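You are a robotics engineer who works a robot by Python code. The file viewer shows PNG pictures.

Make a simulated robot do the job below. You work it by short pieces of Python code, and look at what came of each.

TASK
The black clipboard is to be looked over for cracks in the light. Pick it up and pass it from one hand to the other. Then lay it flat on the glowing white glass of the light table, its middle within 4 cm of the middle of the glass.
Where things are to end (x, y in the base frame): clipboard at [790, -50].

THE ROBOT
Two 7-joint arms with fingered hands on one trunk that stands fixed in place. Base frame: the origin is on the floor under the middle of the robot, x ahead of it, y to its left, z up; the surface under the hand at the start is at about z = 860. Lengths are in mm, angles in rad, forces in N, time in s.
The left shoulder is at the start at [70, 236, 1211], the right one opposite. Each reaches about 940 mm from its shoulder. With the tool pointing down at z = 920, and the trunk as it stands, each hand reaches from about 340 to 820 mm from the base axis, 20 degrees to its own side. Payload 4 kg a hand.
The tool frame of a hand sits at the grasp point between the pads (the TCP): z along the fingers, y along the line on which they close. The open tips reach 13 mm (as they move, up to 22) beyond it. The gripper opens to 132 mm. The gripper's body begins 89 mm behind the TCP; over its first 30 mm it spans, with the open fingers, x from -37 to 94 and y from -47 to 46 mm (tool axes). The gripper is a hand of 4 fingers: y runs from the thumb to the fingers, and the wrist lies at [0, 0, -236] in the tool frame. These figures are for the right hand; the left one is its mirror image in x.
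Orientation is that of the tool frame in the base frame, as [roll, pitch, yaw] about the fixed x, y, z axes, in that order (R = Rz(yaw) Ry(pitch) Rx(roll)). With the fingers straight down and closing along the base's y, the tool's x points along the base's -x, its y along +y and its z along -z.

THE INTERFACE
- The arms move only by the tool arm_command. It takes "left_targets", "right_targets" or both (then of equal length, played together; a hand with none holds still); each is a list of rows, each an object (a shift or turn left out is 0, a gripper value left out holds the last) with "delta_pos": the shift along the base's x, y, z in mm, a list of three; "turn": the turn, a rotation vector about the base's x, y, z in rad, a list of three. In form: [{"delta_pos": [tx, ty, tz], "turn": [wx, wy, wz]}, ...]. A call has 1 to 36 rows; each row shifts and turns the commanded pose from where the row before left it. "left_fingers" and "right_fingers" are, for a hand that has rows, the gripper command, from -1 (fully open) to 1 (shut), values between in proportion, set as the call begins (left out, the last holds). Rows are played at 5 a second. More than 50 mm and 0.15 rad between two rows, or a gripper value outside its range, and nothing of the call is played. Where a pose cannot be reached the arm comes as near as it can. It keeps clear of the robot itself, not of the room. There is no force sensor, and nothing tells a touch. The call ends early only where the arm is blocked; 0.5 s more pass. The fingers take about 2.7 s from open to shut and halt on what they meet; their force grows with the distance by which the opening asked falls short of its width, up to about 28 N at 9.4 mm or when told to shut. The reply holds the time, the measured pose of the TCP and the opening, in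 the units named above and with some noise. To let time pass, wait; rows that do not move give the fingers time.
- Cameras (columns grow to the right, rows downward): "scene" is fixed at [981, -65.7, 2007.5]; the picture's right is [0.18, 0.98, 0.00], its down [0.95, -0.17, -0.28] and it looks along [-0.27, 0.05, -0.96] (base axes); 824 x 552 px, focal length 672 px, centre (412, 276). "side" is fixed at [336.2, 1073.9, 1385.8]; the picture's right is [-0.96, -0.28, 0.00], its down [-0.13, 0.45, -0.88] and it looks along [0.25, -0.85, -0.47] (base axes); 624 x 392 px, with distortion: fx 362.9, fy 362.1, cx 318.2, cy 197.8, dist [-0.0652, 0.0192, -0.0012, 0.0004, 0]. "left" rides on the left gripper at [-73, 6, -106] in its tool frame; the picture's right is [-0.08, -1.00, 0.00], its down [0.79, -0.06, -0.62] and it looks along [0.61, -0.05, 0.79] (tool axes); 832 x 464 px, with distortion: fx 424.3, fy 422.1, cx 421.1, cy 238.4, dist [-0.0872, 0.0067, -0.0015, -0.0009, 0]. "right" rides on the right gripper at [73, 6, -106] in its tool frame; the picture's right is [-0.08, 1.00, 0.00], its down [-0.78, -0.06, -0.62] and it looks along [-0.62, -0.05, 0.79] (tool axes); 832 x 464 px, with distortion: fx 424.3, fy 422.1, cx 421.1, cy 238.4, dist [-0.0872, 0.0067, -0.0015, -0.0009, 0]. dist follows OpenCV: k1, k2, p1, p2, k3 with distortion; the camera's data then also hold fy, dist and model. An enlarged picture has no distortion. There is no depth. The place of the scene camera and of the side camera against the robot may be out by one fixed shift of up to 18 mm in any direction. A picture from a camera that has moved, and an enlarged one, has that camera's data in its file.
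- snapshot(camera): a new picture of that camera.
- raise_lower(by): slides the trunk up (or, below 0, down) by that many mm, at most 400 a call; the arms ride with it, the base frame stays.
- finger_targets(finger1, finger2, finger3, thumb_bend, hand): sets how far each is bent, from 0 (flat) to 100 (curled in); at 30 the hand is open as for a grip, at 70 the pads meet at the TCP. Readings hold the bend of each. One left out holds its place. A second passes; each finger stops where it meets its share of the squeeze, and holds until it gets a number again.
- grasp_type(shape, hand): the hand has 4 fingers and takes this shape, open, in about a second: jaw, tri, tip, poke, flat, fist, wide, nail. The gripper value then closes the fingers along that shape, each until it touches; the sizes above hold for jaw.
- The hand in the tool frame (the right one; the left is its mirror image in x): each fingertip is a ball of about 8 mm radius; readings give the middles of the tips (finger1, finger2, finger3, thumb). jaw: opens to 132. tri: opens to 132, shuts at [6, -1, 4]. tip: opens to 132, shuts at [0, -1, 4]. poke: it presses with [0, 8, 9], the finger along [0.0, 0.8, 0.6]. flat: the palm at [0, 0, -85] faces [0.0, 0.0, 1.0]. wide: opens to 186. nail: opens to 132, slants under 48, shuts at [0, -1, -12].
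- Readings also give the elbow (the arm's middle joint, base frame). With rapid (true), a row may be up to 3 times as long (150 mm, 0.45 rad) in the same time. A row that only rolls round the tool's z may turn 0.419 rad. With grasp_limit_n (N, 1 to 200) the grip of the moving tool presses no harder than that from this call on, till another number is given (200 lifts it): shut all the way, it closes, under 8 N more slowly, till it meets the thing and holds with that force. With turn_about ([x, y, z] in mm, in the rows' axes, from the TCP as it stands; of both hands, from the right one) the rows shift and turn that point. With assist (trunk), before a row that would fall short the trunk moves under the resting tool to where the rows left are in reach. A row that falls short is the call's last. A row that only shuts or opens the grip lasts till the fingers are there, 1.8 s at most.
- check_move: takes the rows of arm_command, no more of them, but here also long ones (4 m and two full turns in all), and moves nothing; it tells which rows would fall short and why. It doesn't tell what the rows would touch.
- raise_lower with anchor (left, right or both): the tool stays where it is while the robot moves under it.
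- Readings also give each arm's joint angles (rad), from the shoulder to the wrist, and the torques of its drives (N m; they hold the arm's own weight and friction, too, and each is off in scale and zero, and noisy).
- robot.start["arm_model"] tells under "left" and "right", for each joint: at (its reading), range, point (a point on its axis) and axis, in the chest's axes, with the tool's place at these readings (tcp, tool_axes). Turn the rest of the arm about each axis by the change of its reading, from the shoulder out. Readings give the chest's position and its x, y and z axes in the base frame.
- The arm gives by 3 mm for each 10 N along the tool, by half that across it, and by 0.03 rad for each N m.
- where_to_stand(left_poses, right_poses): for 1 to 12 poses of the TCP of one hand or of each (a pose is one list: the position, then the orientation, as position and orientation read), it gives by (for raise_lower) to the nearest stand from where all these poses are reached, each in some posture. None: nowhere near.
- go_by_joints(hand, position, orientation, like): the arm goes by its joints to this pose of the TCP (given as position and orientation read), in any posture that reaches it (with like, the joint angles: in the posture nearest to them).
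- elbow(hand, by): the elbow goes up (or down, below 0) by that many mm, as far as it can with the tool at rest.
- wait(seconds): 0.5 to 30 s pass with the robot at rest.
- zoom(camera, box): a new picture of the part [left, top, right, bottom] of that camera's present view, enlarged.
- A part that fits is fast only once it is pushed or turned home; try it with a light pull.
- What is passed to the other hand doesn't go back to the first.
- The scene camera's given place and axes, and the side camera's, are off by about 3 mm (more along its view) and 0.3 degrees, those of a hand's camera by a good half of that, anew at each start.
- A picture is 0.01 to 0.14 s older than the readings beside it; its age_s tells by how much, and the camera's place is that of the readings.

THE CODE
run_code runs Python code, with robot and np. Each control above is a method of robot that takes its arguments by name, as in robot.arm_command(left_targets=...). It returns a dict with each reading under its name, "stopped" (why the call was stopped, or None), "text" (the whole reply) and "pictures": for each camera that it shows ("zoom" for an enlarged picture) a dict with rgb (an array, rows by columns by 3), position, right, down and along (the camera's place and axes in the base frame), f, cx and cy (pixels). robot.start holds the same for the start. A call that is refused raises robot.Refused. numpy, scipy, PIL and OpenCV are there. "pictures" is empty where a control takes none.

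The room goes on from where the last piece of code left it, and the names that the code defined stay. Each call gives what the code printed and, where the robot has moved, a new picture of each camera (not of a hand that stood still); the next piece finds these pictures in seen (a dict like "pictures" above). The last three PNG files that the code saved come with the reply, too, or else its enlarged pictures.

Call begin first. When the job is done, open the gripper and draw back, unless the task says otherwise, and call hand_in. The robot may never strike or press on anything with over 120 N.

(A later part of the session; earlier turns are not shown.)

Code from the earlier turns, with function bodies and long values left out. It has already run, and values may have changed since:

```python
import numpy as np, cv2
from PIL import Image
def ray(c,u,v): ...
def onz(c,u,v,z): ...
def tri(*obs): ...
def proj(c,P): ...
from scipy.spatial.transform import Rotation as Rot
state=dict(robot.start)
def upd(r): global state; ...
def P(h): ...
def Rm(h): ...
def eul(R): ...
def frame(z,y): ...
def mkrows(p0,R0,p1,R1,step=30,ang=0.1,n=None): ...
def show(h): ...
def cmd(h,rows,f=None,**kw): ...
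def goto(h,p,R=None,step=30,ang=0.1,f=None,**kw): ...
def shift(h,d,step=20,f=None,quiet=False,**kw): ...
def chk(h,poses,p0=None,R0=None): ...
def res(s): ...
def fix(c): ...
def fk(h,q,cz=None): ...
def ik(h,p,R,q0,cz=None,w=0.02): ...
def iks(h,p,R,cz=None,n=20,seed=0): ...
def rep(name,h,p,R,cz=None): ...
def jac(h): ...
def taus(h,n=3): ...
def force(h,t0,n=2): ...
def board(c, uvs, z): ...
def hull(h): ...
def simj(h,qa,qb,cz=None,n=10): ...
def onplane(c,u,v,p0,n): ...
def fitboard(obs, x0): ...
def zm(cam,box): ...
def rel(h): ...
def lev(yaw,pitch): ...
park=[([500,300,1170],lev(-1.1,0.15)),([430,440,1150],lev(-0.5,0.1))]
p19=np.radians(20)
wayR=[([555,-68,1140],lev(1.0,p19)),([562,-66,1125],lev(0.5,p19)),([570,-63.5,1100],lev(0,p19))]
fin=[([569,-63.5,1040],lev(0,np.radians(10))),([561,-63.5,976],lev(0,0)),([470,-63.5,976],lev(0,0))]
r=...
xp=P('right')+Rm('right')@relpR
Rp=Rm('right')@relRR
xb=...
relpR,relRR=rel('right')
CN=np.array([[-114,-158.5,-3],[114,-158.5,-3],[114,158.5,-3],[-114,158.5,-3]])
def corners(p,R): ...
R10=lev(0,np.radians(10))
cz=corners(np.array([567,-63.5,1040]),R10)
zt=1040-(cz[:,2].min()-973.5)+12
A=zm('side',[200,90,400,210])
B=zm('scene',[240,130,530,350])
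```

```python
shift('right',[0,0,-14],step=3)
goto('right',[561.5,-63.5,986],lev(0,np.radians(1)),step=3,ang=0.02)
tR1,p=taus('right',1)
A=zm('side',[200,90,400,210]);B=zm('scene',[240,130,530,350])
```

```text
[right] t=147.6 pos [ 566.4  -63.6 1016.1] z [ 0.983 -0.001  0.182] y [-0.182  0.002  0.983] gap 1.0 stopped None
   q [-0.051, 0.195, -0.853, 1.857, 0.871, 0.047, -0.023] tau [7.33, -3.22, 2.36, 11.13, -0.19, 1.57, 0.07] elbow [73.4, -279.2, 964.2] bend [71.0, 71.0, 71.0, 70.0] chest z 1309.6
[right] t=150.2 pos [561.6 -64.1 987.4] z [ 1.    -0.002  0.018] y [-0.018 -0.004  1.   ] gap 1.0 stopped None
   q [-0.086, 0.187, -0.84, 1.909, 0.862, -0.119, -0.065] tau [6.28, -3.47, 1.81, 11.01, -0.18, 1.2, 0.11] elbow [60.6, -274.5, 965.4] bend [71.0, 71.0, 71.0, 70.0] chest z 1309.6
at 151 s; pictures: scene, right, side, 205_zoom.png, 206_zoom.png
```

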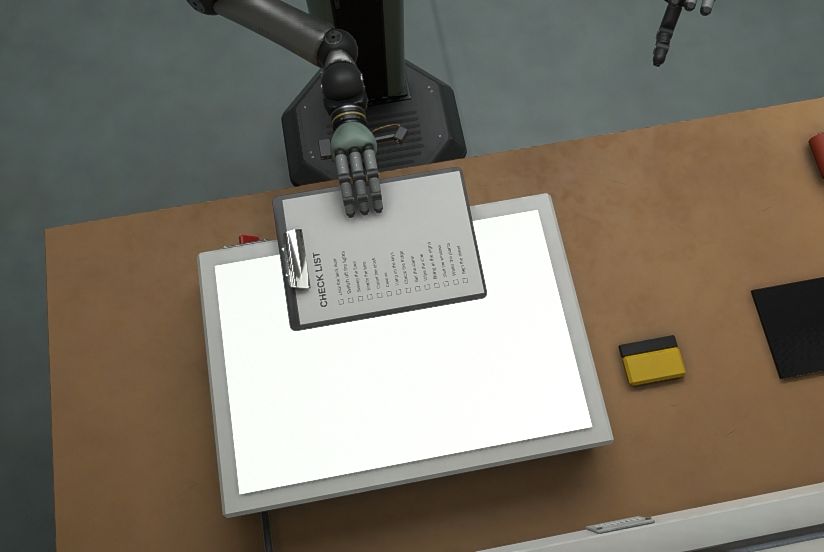

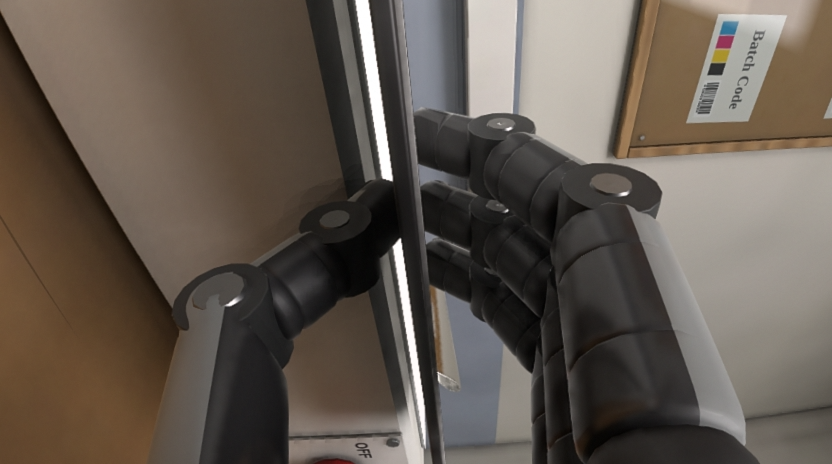

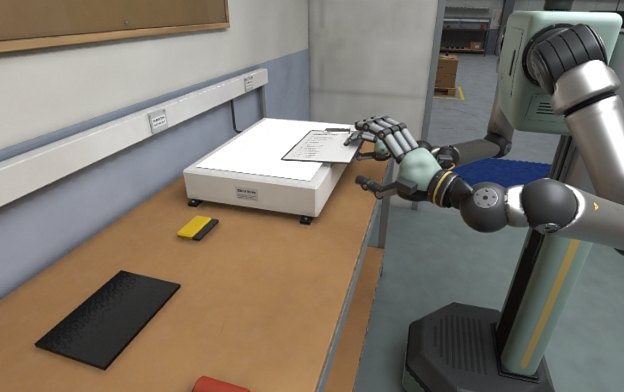

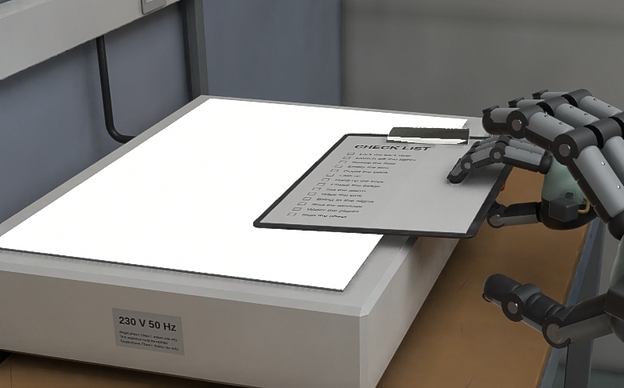

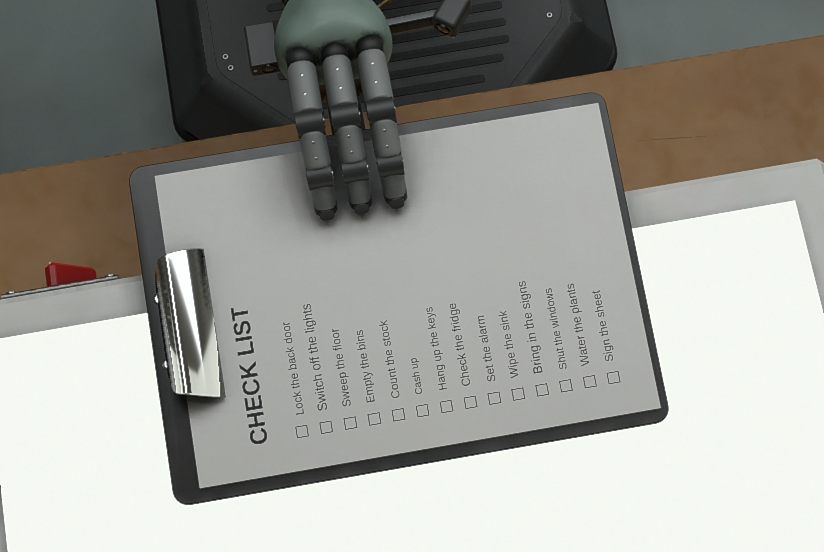

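```python
xb,RB=fitboard([(B,[(660,408),(597,102),(155,175),(200,488)]),(A,[(260,222),(465,233),None,(350,136)])],xb)
print(rel('right'))
shift('right',[0,0,-8],step=2);force('right',tR1,1)
shift('right',[0,0,-3],step=1.5);force('right',tR1,1)
A=zm('side',[270,110,390,190]);B=zm('scene',[240,130,530,350])
```

```text
centre [627.2 -51.7 984.6] w [-0.998  0.007  0.056] l [-0.007 -1.    -0.002] n [ 0.056 -0.002  0.998] rms 0.87
   corners [[742.1, 106.0, 978.4], [514.4, 107.6, 991.3], [512.3, -209.4, 990.7], [739.9, -211.0, 977.9]]
(array([12.37, -3.95, 65.5 ]), array([[ 0.01, -1.  ,  0.  ],
       [ 0.07,  0.  ,  1.  ],
       [-1.  , -0.01,  0.07]]))
[right] t=151.8 pos [562.1 -65.6 979.1] z [ 1.    -0.002  0.018] y [-0.018 -0.004  1.   ] gap 0.6 stopped None
   q [-0.087, 0.187, -0.836, 1.883, 0.857, -0.101, -0.044] tau [6.04, -4.12, 1.79, 10.72, -0.22, 1.24, 0.11] elbow [60.6, -274.5, 965.4] bend [71.0, 71.0, 71.0, 70.0] chest z 1309.6
[562.  -65.6 979.1] [ 0.01 -0.58 -0.24  0.19 -0.02 -0.08 -0.03] F [ 0.19 -0.62 -0.31]
[right] t=153.5 pos [562.2 -63.9 977.7] z [1.    0.    0.023] y [-0.023 -0.004  1.   ] gap 0.3 stopped None
   q [-0.075, 0.194, -0.852, 1.873, 0.871, -0.099, -0.03] tau [5.11, -3.27, 1.42, 9.29, -0.32, 0.64, 0.13] elbow [63.7, -277.5, 965.0] bend [71.0, 71.0, 71.0, 70.0] chest z 1309.4
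[562.2 -63.9 977.5] [-1.96  0.26 -0.77 -1.58 -0.15 -0.79  0.  ] F [ 0.85 -0.68  3.33]
at 154 s; pictures: scene, right, side, 212_zoom.png, 213_zoom.png
```

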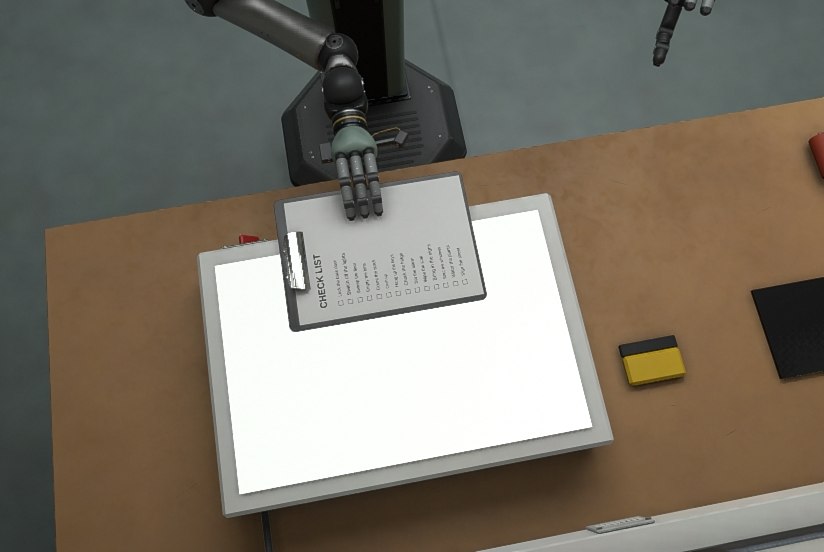

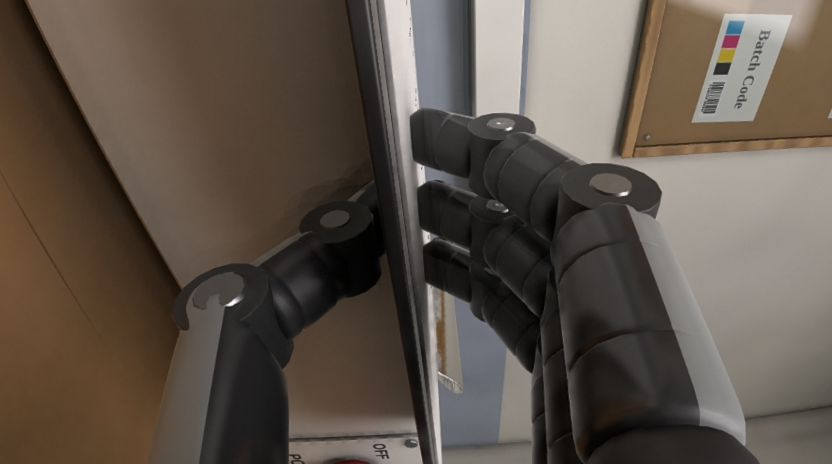

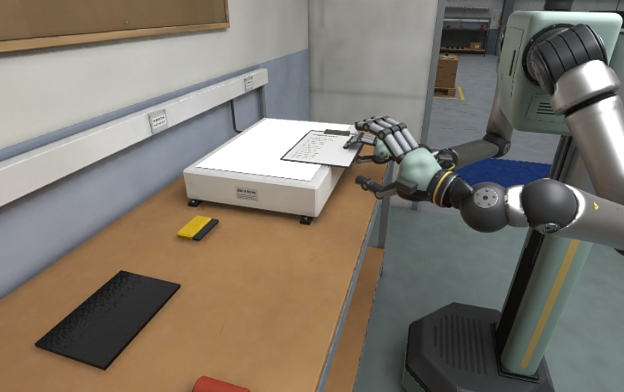

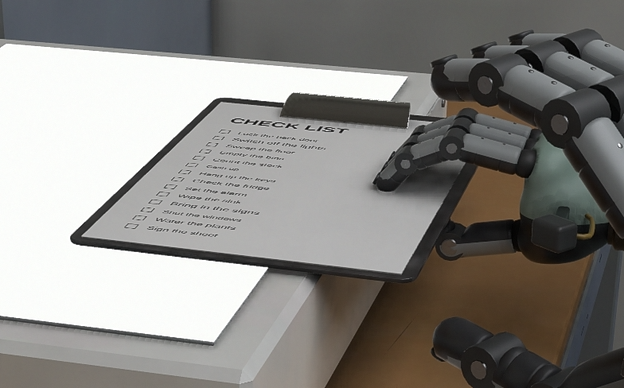

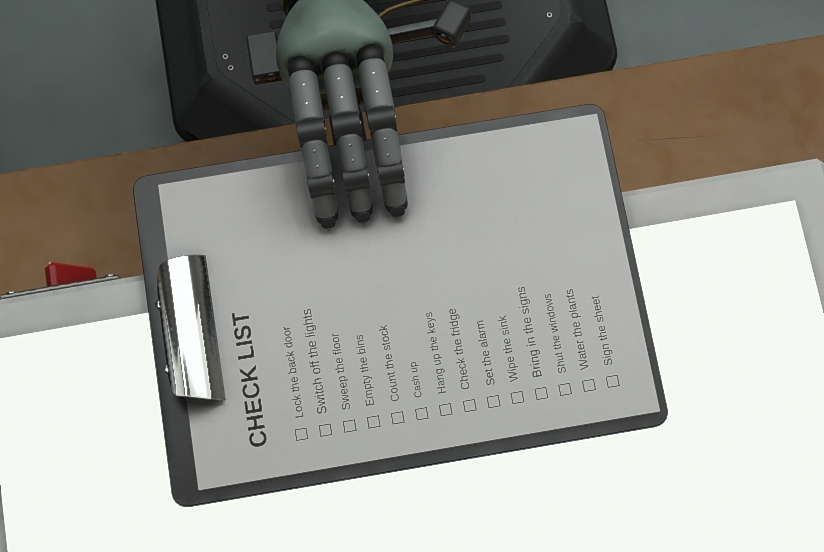

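```python
shift('right',[0,0,1],quiet=True)
cmd('right',[{}]*4,0.7);print(state['right_finger_gap'])
cmd('right',[{}]*4,0.35);print(state['right_finger_gap'])
Rc=robot.snapshot(camera='right')['pictures']['right'];Image.fromarray(Rc['rgb']).save('Rc.png')
def pushpose(tip,th):
    R=frame([np.cos(th),0,-np.sin(th)],[np.sin(th),0,np.cos(th)])
    return np.array(tip,float)-R@np.array([0,74,5.]),R
for th in(60,70,80):
    t_=np.radians(th);print(th)
    chk('right',[([470,-64,978],lev(0,0)),([470,-64,1020],lev(0,0)),pushpose([490,-64,1060],t_),pushpose([490,-64,977],t_),pushpose([562,-64,977],t_),pushpose([670,-64,984],t_)])
```

```text
19.2
42.0
60
right hand would fall short: row 3, 4, 5, 6 (row 3: the arm would meet the robot's body; short by 37.0 mm and 0.82 rad; another posture of the arm reaches the last pose; with assist the robot looks for a place from which the rows are in reach)
right fingertips at the last pose, as now bent (base frame): [[633.0, -41.0, 961.0], [632.0, -64.0, 961.0], [632.0, -87.0, 961.0], [579.0, -64.0, 932.0]]
70
right hand would fall short: row 3, 4, 5, 6 (row 3: the arm would meet the robot's body; short by 45.0 mm and 0.995 rad; another posture of the arm reaches the last pose; with assist the robot looks for a place from which the rows are in reach)
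right fingertips at the last pose, as now bent (base frame): [[630.0, -41.0, 968.0], [629.0, -64.0, 968.0], [629.0, -87.0, 968.0], [572.0, -64.0, 949.0]]
80
right hand would fall short: row 3, 4, 5, 6 (row 3: the arm would meet the robot's body; short by 53.0 mm and 1.187 rad; another posture of the arm reaches the last pose; with assist the robot looks for a place from which the rows are in reach)
right fingertips at the last pose, as now bent (base frame): [[628.0, -41.0, 975.0], [627.0, -64.0, 976.0], [627.0, -87.0, 976.0], [567.0, -64.0, 966.0]]
at 158 s; pictures: scene, right, side, Rc.png
```

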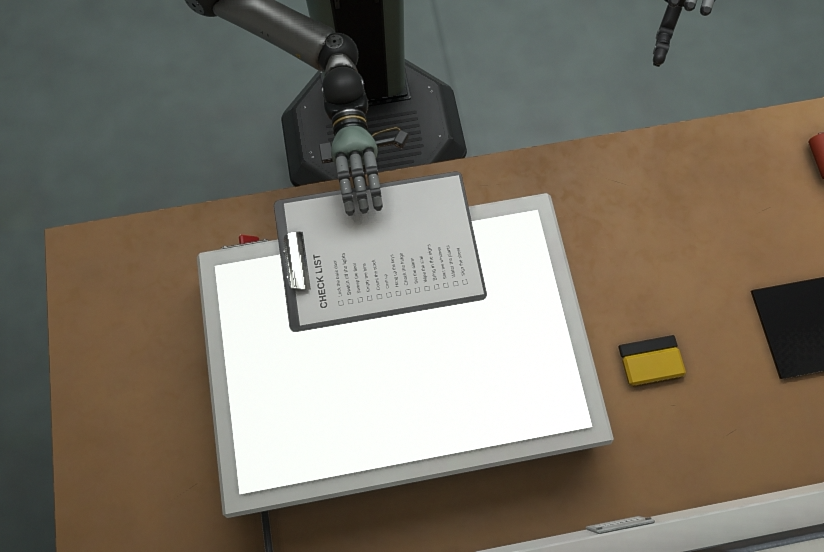

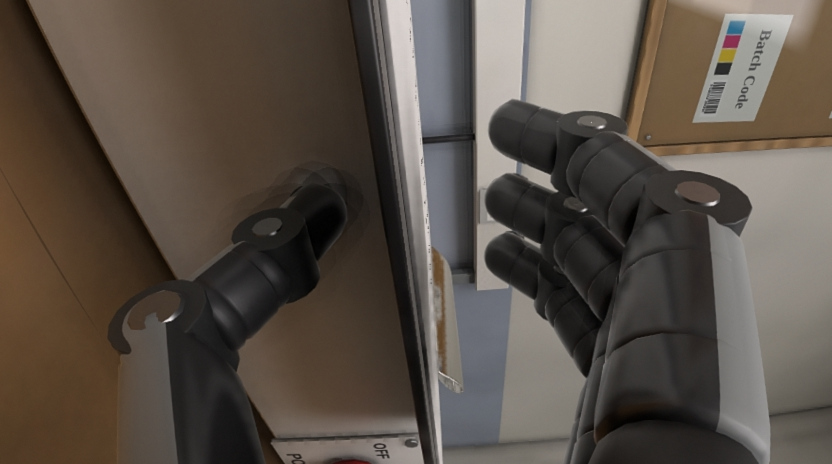

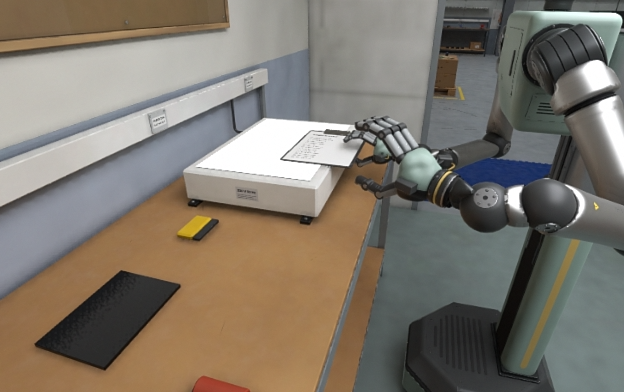

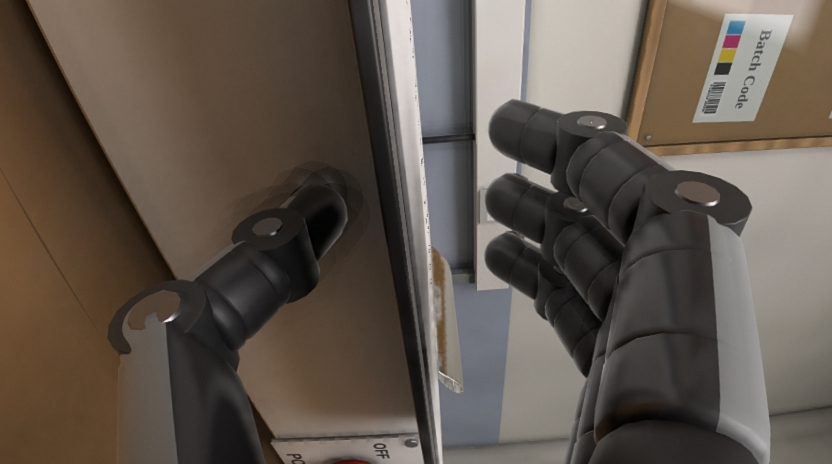

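```python
shift('right',[-90,0,0],step=12)
for th in(60,75,90):
    t_=np.radians(th);print('---',th)
    for tip in([490,-64,977],[670,-64,984]):
        rep(str(tip),'right',*pushpose(tip,t_))
t_=np.radians(70)
mid=[([470,-64,1090],lev(0,0)),([500,-120,1160],lev(0.7,0)),([500,-150,1170],lev(1.2,0)),([480,-130,1130],lev(1.2,-0.7))]
chk('right',mid+[pushpose([500,-64,1100],t_),pushpose([490,-64,977],t_),pushpose([562,-64,977],t_),pushpose([670,-64,984],t_)])
```

```text
[right] t=160.2 pos [473.9 -65.1 976.6] z [ 1.    -0.001  0.018] y [-0.018 -0.004  1.   ] gap 42.1 stopped None
   q [-0.271, 0.251, -0.939, 2.033, 0.955, 0.023, -0.12] tau [1.76, -3.14, 0.71, 9.77, -0.32, 0.97, 0.1] elbow [-3.1, -299.6, 977.5] bend [57.0, 57.0, 57.0, 57.0] chest z 1309.8
--- 60
[490, -64, 977] right cz None 5
     0.18 [ 0.26  0.45 -0.96  2.34  0.15 -1.82  0.88] elbow [ 169. -363. 1004.]
     0.14 [-0.09 -0.05 -0.36  2.32 -0.94 -1.87  1.19] elbow [  66. -205.  963.]
     0.13 [-0.1  -0.1  -0.32  2.31 -1.02 -1.88  1.21] elbow [  62. -189.  965.]
[670, -64, 984] right cz None 4
     0.34 [ 0.39  0.1  -0.57  1.84  0.14 -1.67  0.44] elbow [ 222. -252.  999.]
     0.34 [ 0.36  0.05 -0.45  1.84 -0.24 -1.67  0.69] elbow [ 216. -237.  996.]
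     0.29 [ 0.38 -0.09 -0.22  1.77 -0.98 -1.71  1.18] elbow [ 222. -195. 1001.]
--- 75
[490, -64, 977] right cz None 2
     0.1 [ 1.7   0.36 -1.86  2.21 -1.37 -0.3  -2.87] elbow [ 400. -326. 1346.]
     0.03 [ 1.64  0.37 -1.8   2.21 -1.44 -0.32 -2.88] elbow [ 401. -330. 1327.]
[670, -64, 984] right cz None 5
     0.15 [ 1.61  0.33 -1.74  1.55 -1.32 -0.2   2.78] elbow [ 404. -318. 1319.]
     0.07 [ 0.48 -0.09 -0.37  1.7   0.   -1.94  0.38] elbow [ 252. -192. 1018.]
     0.06 [ 0.5  -0.04 -0.46  1.7   0.22 -1.94  0.25] elbow [ 259. -207. 1021.]
--- 90
[490, -64, 977] right cz None 2
     0.03 [ 2.07  0.25 -2.21  2.09 -0.91  0.19 -2.97] elbow [ 376. -296. 1458.]
     0.03 [ 2.07  0.25 -2.21  2.09 -0.91  0.19 -2.97] elbow [ 376. -296. 1458.]
[670, -64, 984] right cz None 0
right hand would fall short: row 1, 5, 6, 7, 8 (row 1: the arm would meet the robot's body; short by 9.0 mm and 0.0 rad; another posture of the arm reaches the last pose; with assist the robot looks for a place from which the rows are in reach)
right fingertips at the last pose, as now bent (base frame): [[628.0, -40.0, 969.0], [627.0, -63.0, 969.0], [627.0, -86.0, 969.0], [570.0, -63.0, 949.0]]
at 160 s; pictures: scene, right, side
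```

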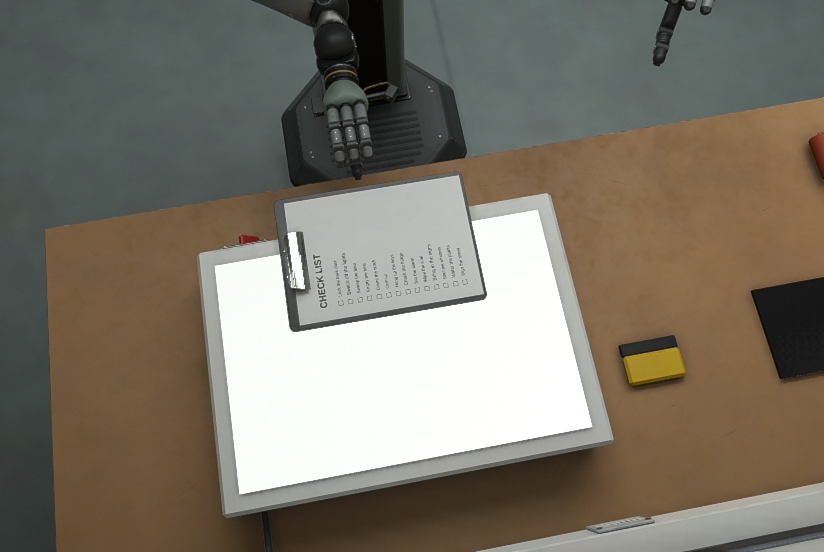

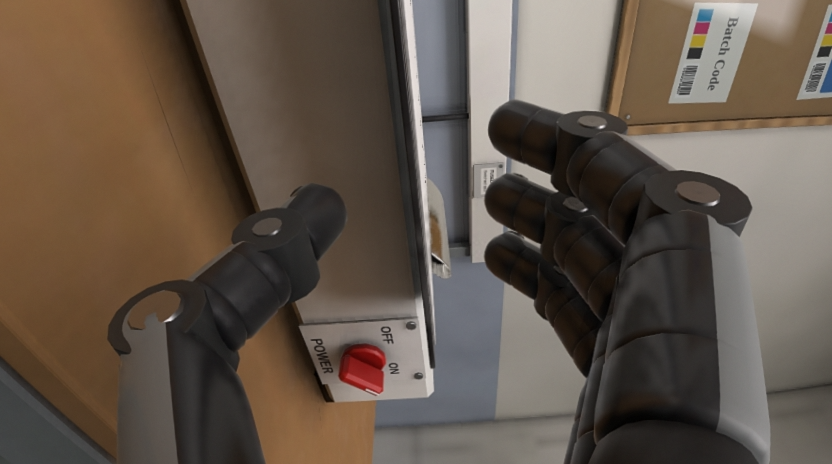

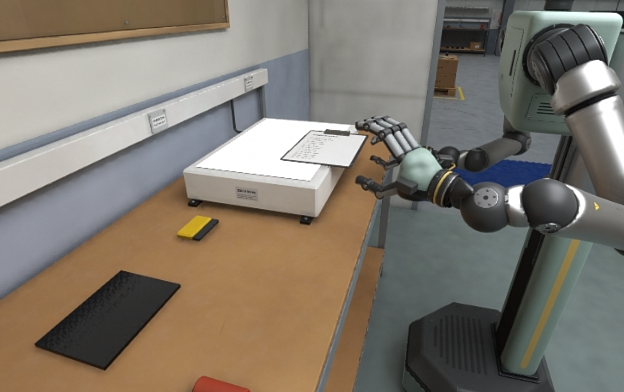

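```python
print(state['trunk travel left (down, up)'])
for cz in(1450,):
  for th in(52,60,70):
    t_=np.radians(th);print('---',cz,th)
    for tip in([495,-64,977],[670,-64,984]):
        rep(str(tip),'right',*pushpose(tip,t_),cz=cz)
for th in(55,65):
    t_=np.radians(th)
    ps=[pushpose(t,t_) for t in([495,-64,1050],[495,-64,977],[562,-64,977],[670,-64,984])]
    print(robot.where_to_stand(right_poses=[list(p)+eul(R) for p,R in ps])['text'])
```

```text
[-790.0, 150.0]
--- 1450 52
[495, -64, 977] right cz 1450 8
     0.52 [ 0.87  0.55 -1.75  1.99 -0.62 -1.38  2.33] elbow [ 301. -389. 1246.]
     0.51 [ 0.84  0.58 -1.75  2.   -0.43 -1.38  2.15] elbow [ 291. -397. 1241.]
     0.51 [ 0.73  0.61 -1.78  2.01  0.31 -1.39  1.44] elbow [ 263. -406. 1221.]
[670, -64, 984] right cz 1450 5
     0.85 [ 0.65  0.45 -1.18  1.58 -0.38 -1.13  1.56] elbow [ 274. -357. 1200.]
     0.83 [ 0.58  0.43 -1.11  1.59 -0.29 -1.15  1.41] elbow [ 259. -352. 1185.]
     0.81 [ 1.02  0.44 -1.63  1.55 -0.65 -0.99  2.19] elbow [ 344. -354. 1279.]
--- 1450 60
[495, -64, 977] right cz 1450 7
     0.52 [ 0.39  0.51 -1.07  1.99 -0.95 -1.42  2.08] elbow [ 202. -379. 1165.]
     0.51 [ 0.36  0.53 -1.06  2.01 -0.79 -1.43  1.92] elbow [ 192. -384. 1163.]
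     0.5 [ 0.36  0.53 -1.06  2.01 -0.76 -1.43  1.89] elbow [ 190. -385. 1163.]
[670, -64, 984] right cz 1450 5
     0.68 [ 0.58  0.34 -0.89  1.53 -0.78 -1.19  1.66] elbow [ 268. -327. 1183.]
     0.65 [ 0.39  0.25 -0.7   1.57 -0.37 -1.29  1.09] elbow [ 218. -298. 1144.]
     0.58 [ 0.31  0.18 -0.65  1.59 -0.05 -1.31  0.72] elbow [ 196. -277. 1130.]
--- 1450 70
[495, -64, 977] right cz 1450 6
     0.42 [ 0.03  0.32 -0.76  2.04  0.05 -1.59  0.76] elbow [  99. -321. 1115.]
     0.41 [-0.01  0.26 -0.63  2.03 -0.33 -1.6   1.  ] elbow [  89. -305. 1110.]
     0.41 [-0.01  0.25 -0.61  2.03 -0.38 -1.6   1.03] elbow [  88. -302. 1110.]
[670, -64, 984] right cz 1450 5
     0.43 [ 0.34  0.03 -0.42  1.53 -0.37 -1.5   0.79] elbow [ 209. -232. 1133.]
     0.42 [ 0.31  0.02 -0.47  1.54 -0.01 -1.5   0.48] elbow [ 201. -225. 1129.]
     0.31 [ 1.16  0.34 -1.55  1.4  -1.15 -0.64  2.48] elbow [ 376. -321. 1318.]
by: 0.0
by: 0.0
at 160 s; pictures: scene, side
```

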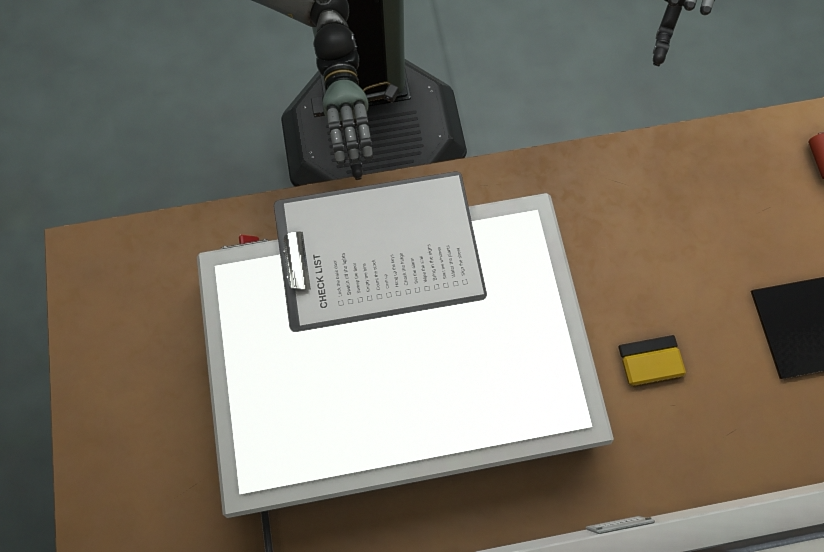

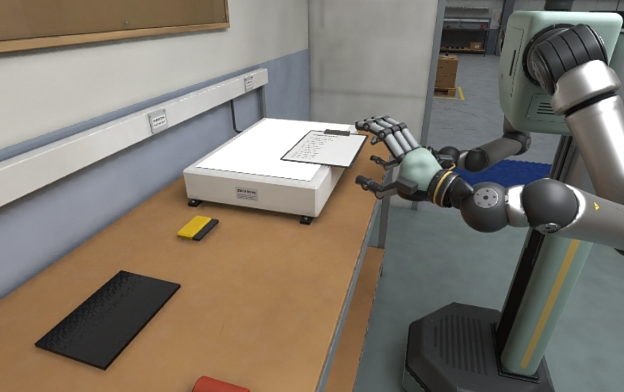

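```python
upd(robot.raise_lower(by=135));show('right');show('left')
t_=np.radians(60)
pw=[([510,-64,1080],lev(0,-0.5)),pushpose([530,-64,1060],t_),pushpose([490,-64,1030],t_),pushpose([490,-64,977],t_),pushpose([562,-64,977],t_),pushpose([670,-64,984],t_)]
r=chk('right',pw)
```

```text
[right] t=162.4 pos [ 473.4  -64.  1111.5] z [ 1.    -0.001  0.018] y [-0.018 -0.004  1.   ] gap 42.1 stopped None
   q [-0.26, 0.257, -0.951, 2.03, 0.969, 0.019, -0.117] tau [1.54, -3.19, 0.72, 10.12, -0.28, 0.79, 0.03] elbow [-1.0, -298.3, 1107.7] bend [57.0, 57.0, 57.0, 57.0] chest z 1445.3
[left] t=162.4 pos [ 431.1  439.9 1286.7] z [ 0.871 -0.481  0.098] y [-0.083  0.052  0.995] gap 96.6 stopped None
   q [-0.552, 0.469, 1.023, 2.101, -0.915, 0.524, 0.84] tau [-0.67, 12.03, 6.26, 4.96, 1.36, 0.47, 0.07] elbow [-72.2, 417.4, 1183.9] bend [40.0, 40.0, 40.0, 41.0] chest z 1445.3
right hand would fall short: row 2, 3, 4 (row 2: the arm would meet the robot's body; short by 35.0 mm and 0.262 rad; another posture of the arm reaches the last pose; with assist the robot looks for a place from which the rows are in reach)
right fingertips at the last pose, as now bent (base frame): [[633.0, -42.0, 961.0], [631.0, -65.0, 961.0], [631.0, -88.0, 961.0], [579.0, -65.0, 932.0]]
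at 162 s; pictures: scene, right, left, side
```

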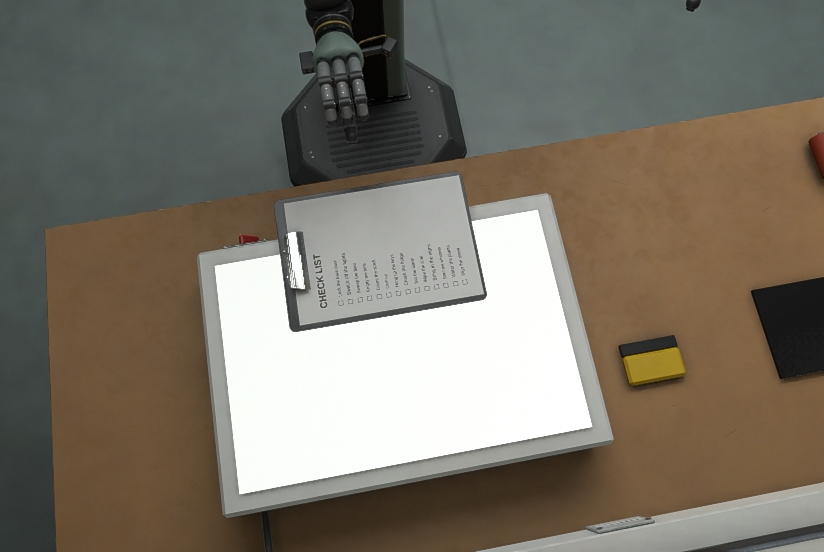

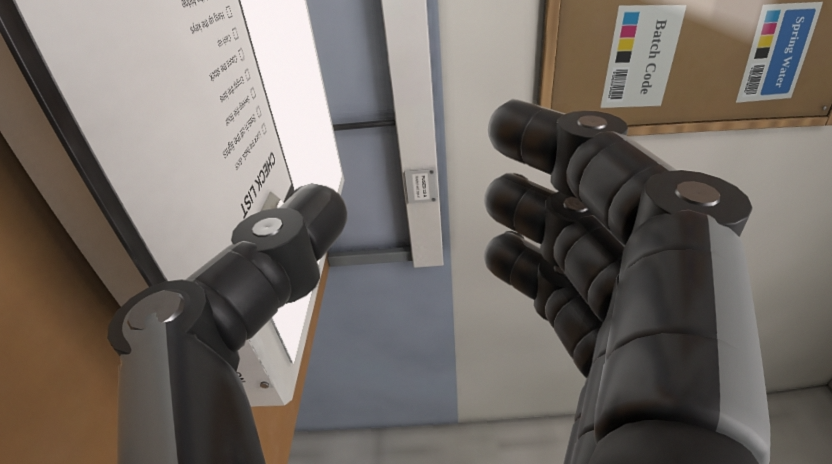

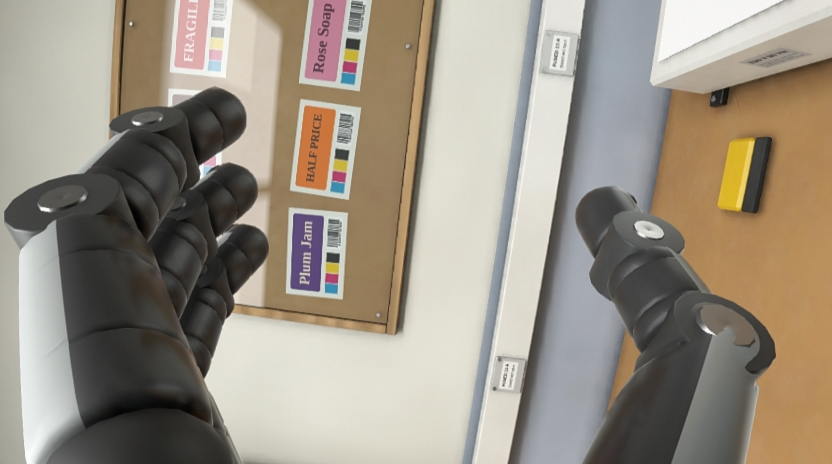

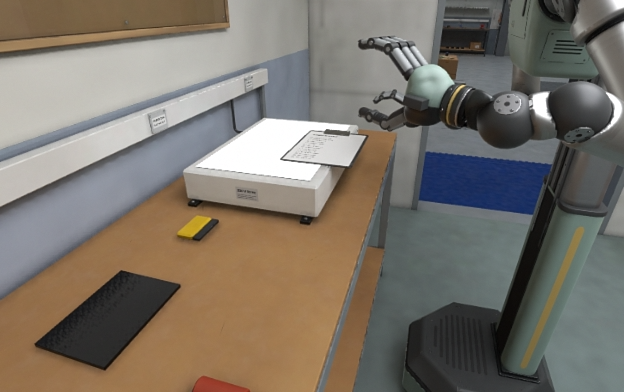

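```python
def pp(tip,th,ty):
    th=np.radians(th);R=frame([np.cos(th),0,-np.sin(th)],[np.sin(th),0,np.cos(th)])
    return np.array(tip,float)-R@np.array([0,ty,5.]),R
print(state['right_fingertips'])
pw1=[pp([492,-64,1050],35,29),pp([492,-64,977],35,29),pp([560,-64,977],35,29),pp([545,-64,977],35,29),pp([545,-64,1010],35,29)]
pw2=[pp([555,-64,1010],56,74),pp([555,-64,984],56,74),pp([670,-64,984],56,74)]
r=chk('right',pw1+pw2)
```

```text
[[23.7, 29.7, 6.2], [-0.2, 28.1, 4.9], [-23.0, 29.4, 5.1], [-0.5, -31.2, 3.7]]
every row is in reach
right fingertips at the last pose, as now bent (base frame): [[634.0, -42.0, 958.0], [633.0, -65.0, 959.0], [633.0, -88.0, 959.0], [583.0, -65.0, 926.0]]
at 162 s; pictures: scene, side
```

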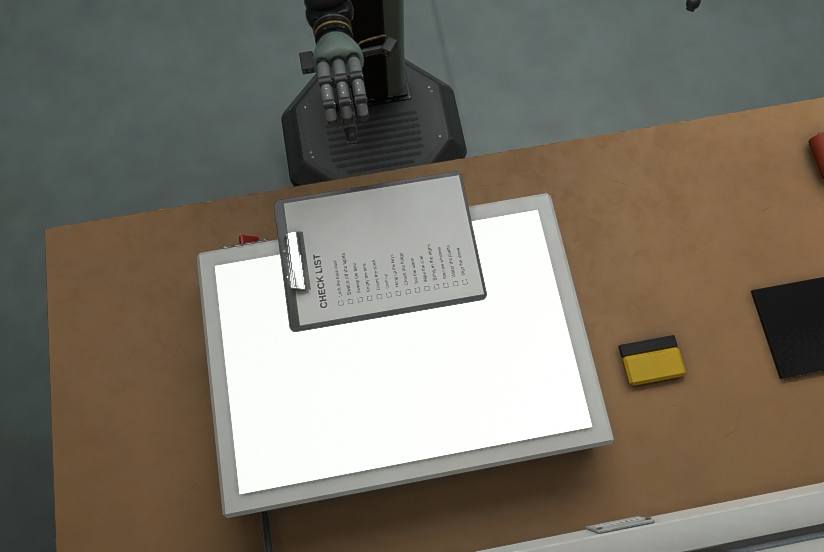

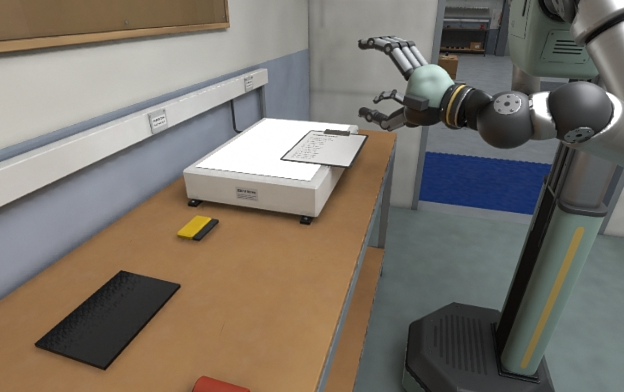

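```python
def tips(h): return P(h)+np.array(state[h+'_fingertips'])@Rm(h).T
goto('right',*pw1[0],step=15,ang=0.06)
goto('right',*pp([492,-64,976.5],35,29),step=10,ang=0.06)
upd(robot.wait(seconds=0.5));print(tips('right'))
A=zm('side',[290,105,420,190])
```

```text
[right] t=165.1 pos [ 470.   -64.1 1029. ] z [ 0.82  -0.001 -0.573] y [0.573 0.004 0.82 ] gap 42.1 stopped None
   q [-0.25, 0.08, -0.817, 2.124, 1.051, -0.703, -0.426] tau [1.76, -4.75, 0.35, 9.89, -0.61, 0.56, 0.02] elbow [4.4, -237.8, 1102.1] bend [57.0, 57.0, 57.0, 57.0] chest z 1445.4
[right] t=167.7 pos [473.4 -65.7 955.3] z [ 0.82   0.001 -0.573] y [ 0.573 -0.002  0.82 ] gap 42.1 stopped None
   q [-0.248, 0.152, -0.796, 1.916, 0.866, -0.597, -0.113] tau [2.78, -4.14, 0.76, 10.17, -0.3, 0.66, 0.02] elbow [4.8, -268.3, 1105.2] bend [57.0, 57.0, 57.0, 57.0] chest z 1445.3
[[495.5  -41.94 976.23]
 [493.52 -65.84 975.62]
 [494.43 -88.64 976.53]
 [458.55 -66.05 927.71]]
at 168 s; pictures: scene, right, side, 237_zoom.png
```

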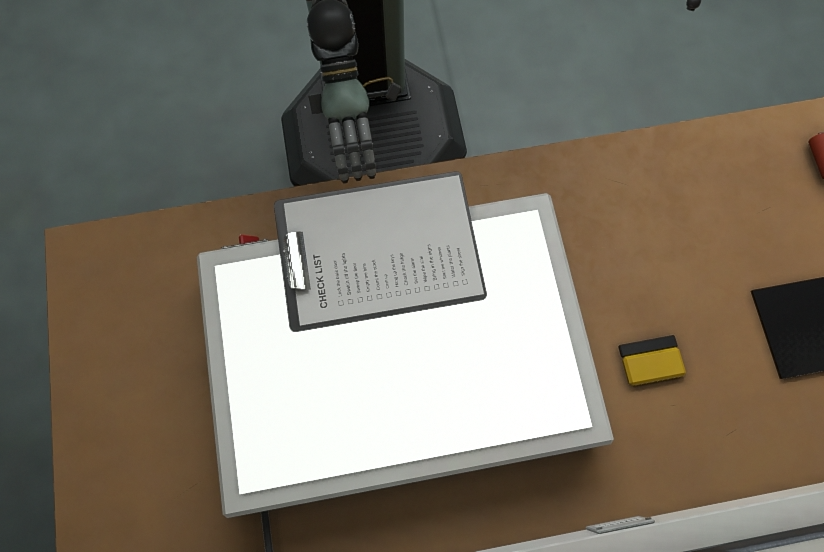

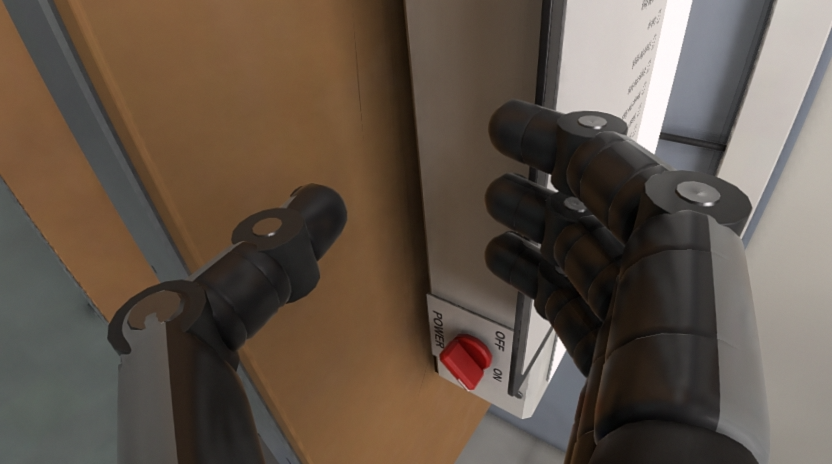

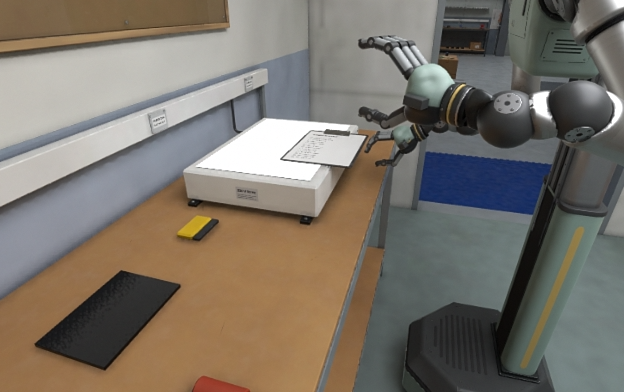

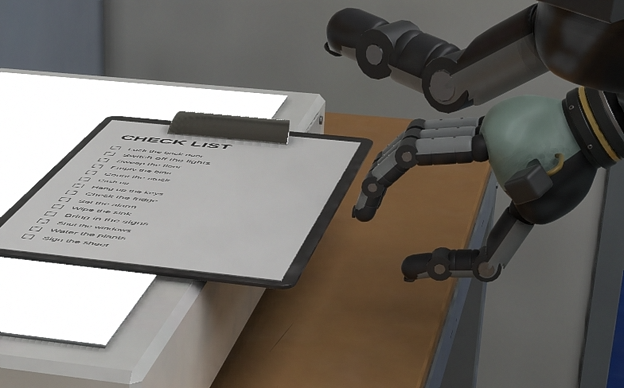

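```python
shift('right',[0,1,0.5],quiet=True)
tR2,_=taus('right',1)
shift('right',[30,0,0],step=3);force('right',tR2,1);print(tips('right'))
A=zm('side',[270,105,400,190])
shift('right',[37,0,0],step=3);force('right',tR2,1);print(tips('right'))
B=zm('scene',[250,160,540,380])
```

```text
[right] t=171.6 pos [503.5 -64.2 955.1] z [ 0.82   0.    -0.573] y [0.573 0.    0.82 ] gap 42.1 stopped None
   q [-0.185, 0.127, -0.761, 1.866, 0.82, -0.632, -0.089] tau [4.14, -4.2, 1.05, 10.25, -0.24, 0.74, 0.04] elbow [28.4, -259.5, 1098.8] bend [57.0, 57.0, 57.0, 57.0] chest z 1445.3
[503.4 -64.1 955.3] [ 0.81 -0.75  0.22  0.07  0.11  0.04 -0.05] F [-2.07 -0.79  0.36]
[[525.5  -40.44 976.13]
 [523.52 -64.34 975.52]
 [524.43 -87.14 976.43]
 [488.55 -64.55 927.61]]
[right] t=175.1 pos [541.  -63.4 955.1] z [ 0.82   0.001 -0.573] y [ 0.573 -0.002  0.82 ] gap 42.1 stopped None
   q [-0.108, 0.099, -0.719, 1.789, 0.754, -0.661, -0.051] tau [6.62, -4.58, 1.35, 9.97, -0.23, 0.71, 0.09] elbow [56.2, -248.4, 1096.6] bend [57.0, 57.0, 57.0, 57.0] chest z 1445.3
[541.  -63.4 955.1] [ 3.51 -0.61  0.73  0.24  0.14  0.15 -0.02] F [-8.05 -1.47  1.49]
[[563.1  -39.74 975.93]
 [561.12 -63.64 975.32]
 [562.03 -86.44 976.23]
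 [526.15 -63.85 927.41]]
at 176 s; pictures: scene, right, side, 243_zoom.png, 246_zoom.png
```

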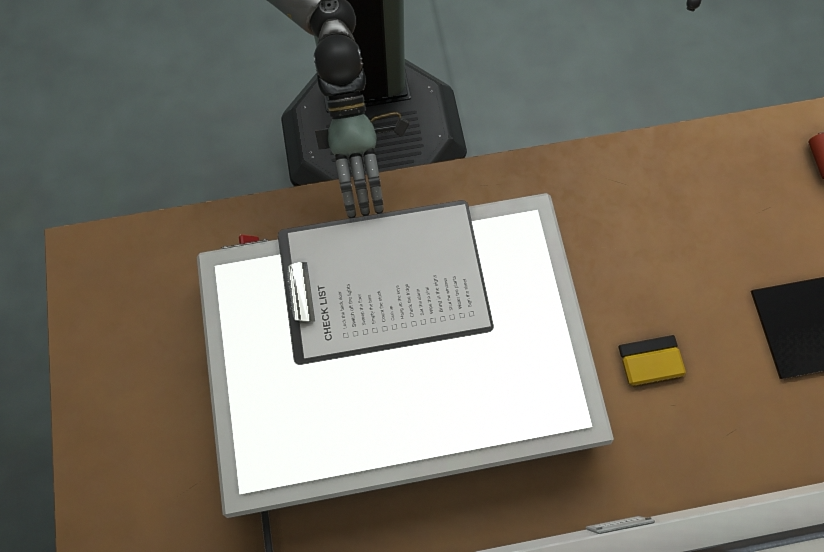

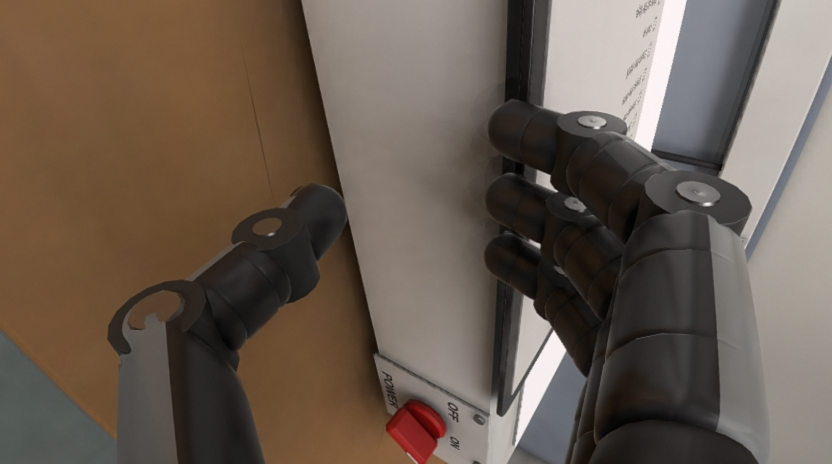

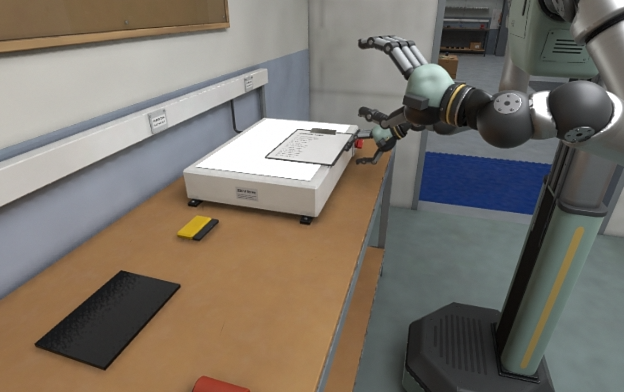

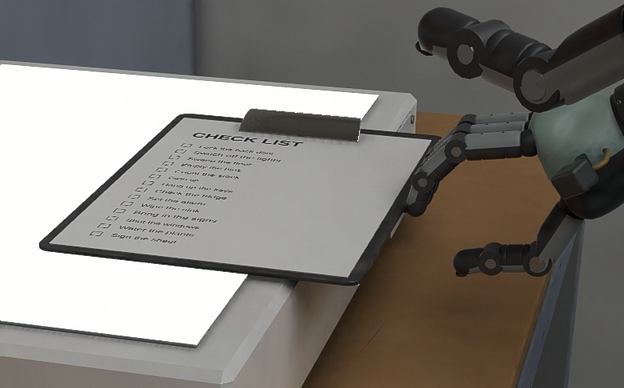

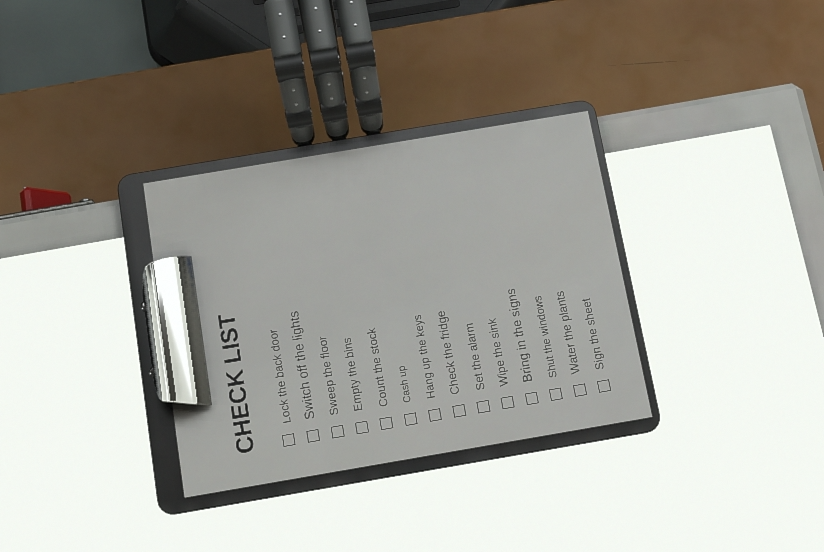

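```python
bc,l,w=board(B,[(650,417),(587,111),(143,183),(185,497)],978)
shift('right',[-25,0,0],step=8,quiet=True)
shift('right',[0,0,30],step=10,quiet=True)
cmd('right',[{}]*6,-1.0);print(state['right_fingertips'])
r=chk('right',[pp([552,-64,1010],56,74),pp([552,-64,984],56,74),pp([670,-64,984],56,74)])
if 'every row' in r['text']:
    goto('right',*pp([552,-64,1010],56,74),step=12,ang=0.05)
    goto('right',*pp([552,-64,984],56,74),step=6,ang=0.05)
    upd(robot.wait(seconds=0.5));print(tips('right'))
A=zm('side',[280,105,410,190])
```

```text
corners [[788.6, 97.8, 978.0], [579.7, 100.7, 978.0], [576.5, -194.5, 978.0], [785.7, -196.0, 978.0]] size 294.5 209.1 board centre [682.59 -52.52 978.  ] long axis [-0.01 -1.    0.  ] yaw of W deg 179.40749496334882
[[23.4, 74.5, 4.7], [-0.4, 73.9, 5.1], [-23.7, 73.5, 5.5], [0.1, -75.9, 4.1]]
every row is in reach
right fingertips at the last pose, as now bent (base frame): [[669.0, -41.0, 985.0], [669.0, -64.0, 985.0], [669.0, -87.0, 985.0], [544.0, -64.0, 902.0]]
[right] t=182.8 pos [488.9 -64.6 972.8] z [ 0.559  0.003 -0.829] y [0.829 0.004 0.559] gap 131.9 stopped None
   q [-0.017, -0.007, -0.752, 1.925, 1.302, -1.15, -0.632] tau [7.47, -6.08, 0.53, 9.0, -0.51, 0.28, 0.02] elbow [85.8, -211.8, 1097.8] bend [30.0, 30.0, 30.0, 29.0] chest z 1444.8
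[right] t=184.1 pos [486.7 -63.9 948. ] z [ 0.558 -0.004 -0.829] y [ 0.829 -0.004  0.559] gap 131.9 stopped None
   q [-0.079, -0.012, -0.702, 1.881, 1.107, -1.093, -0.473] tau [5.71, -5.82, 0.66, 9.54, -0.5, 0.47, 0.1] elbow [68.2, -209.0, 1096.0] bend [30.0, 30.0, 30.0, 29.0] chest z 1445.1
[[551.26 -40.81 985.83]
 [550.84 -64.61 985.14]
 [550.6  -87.91 984.56]
 [426.03 -63.3  902.31]]
at 185 s; pictures: scene, right, side, 255_zoom.png
```

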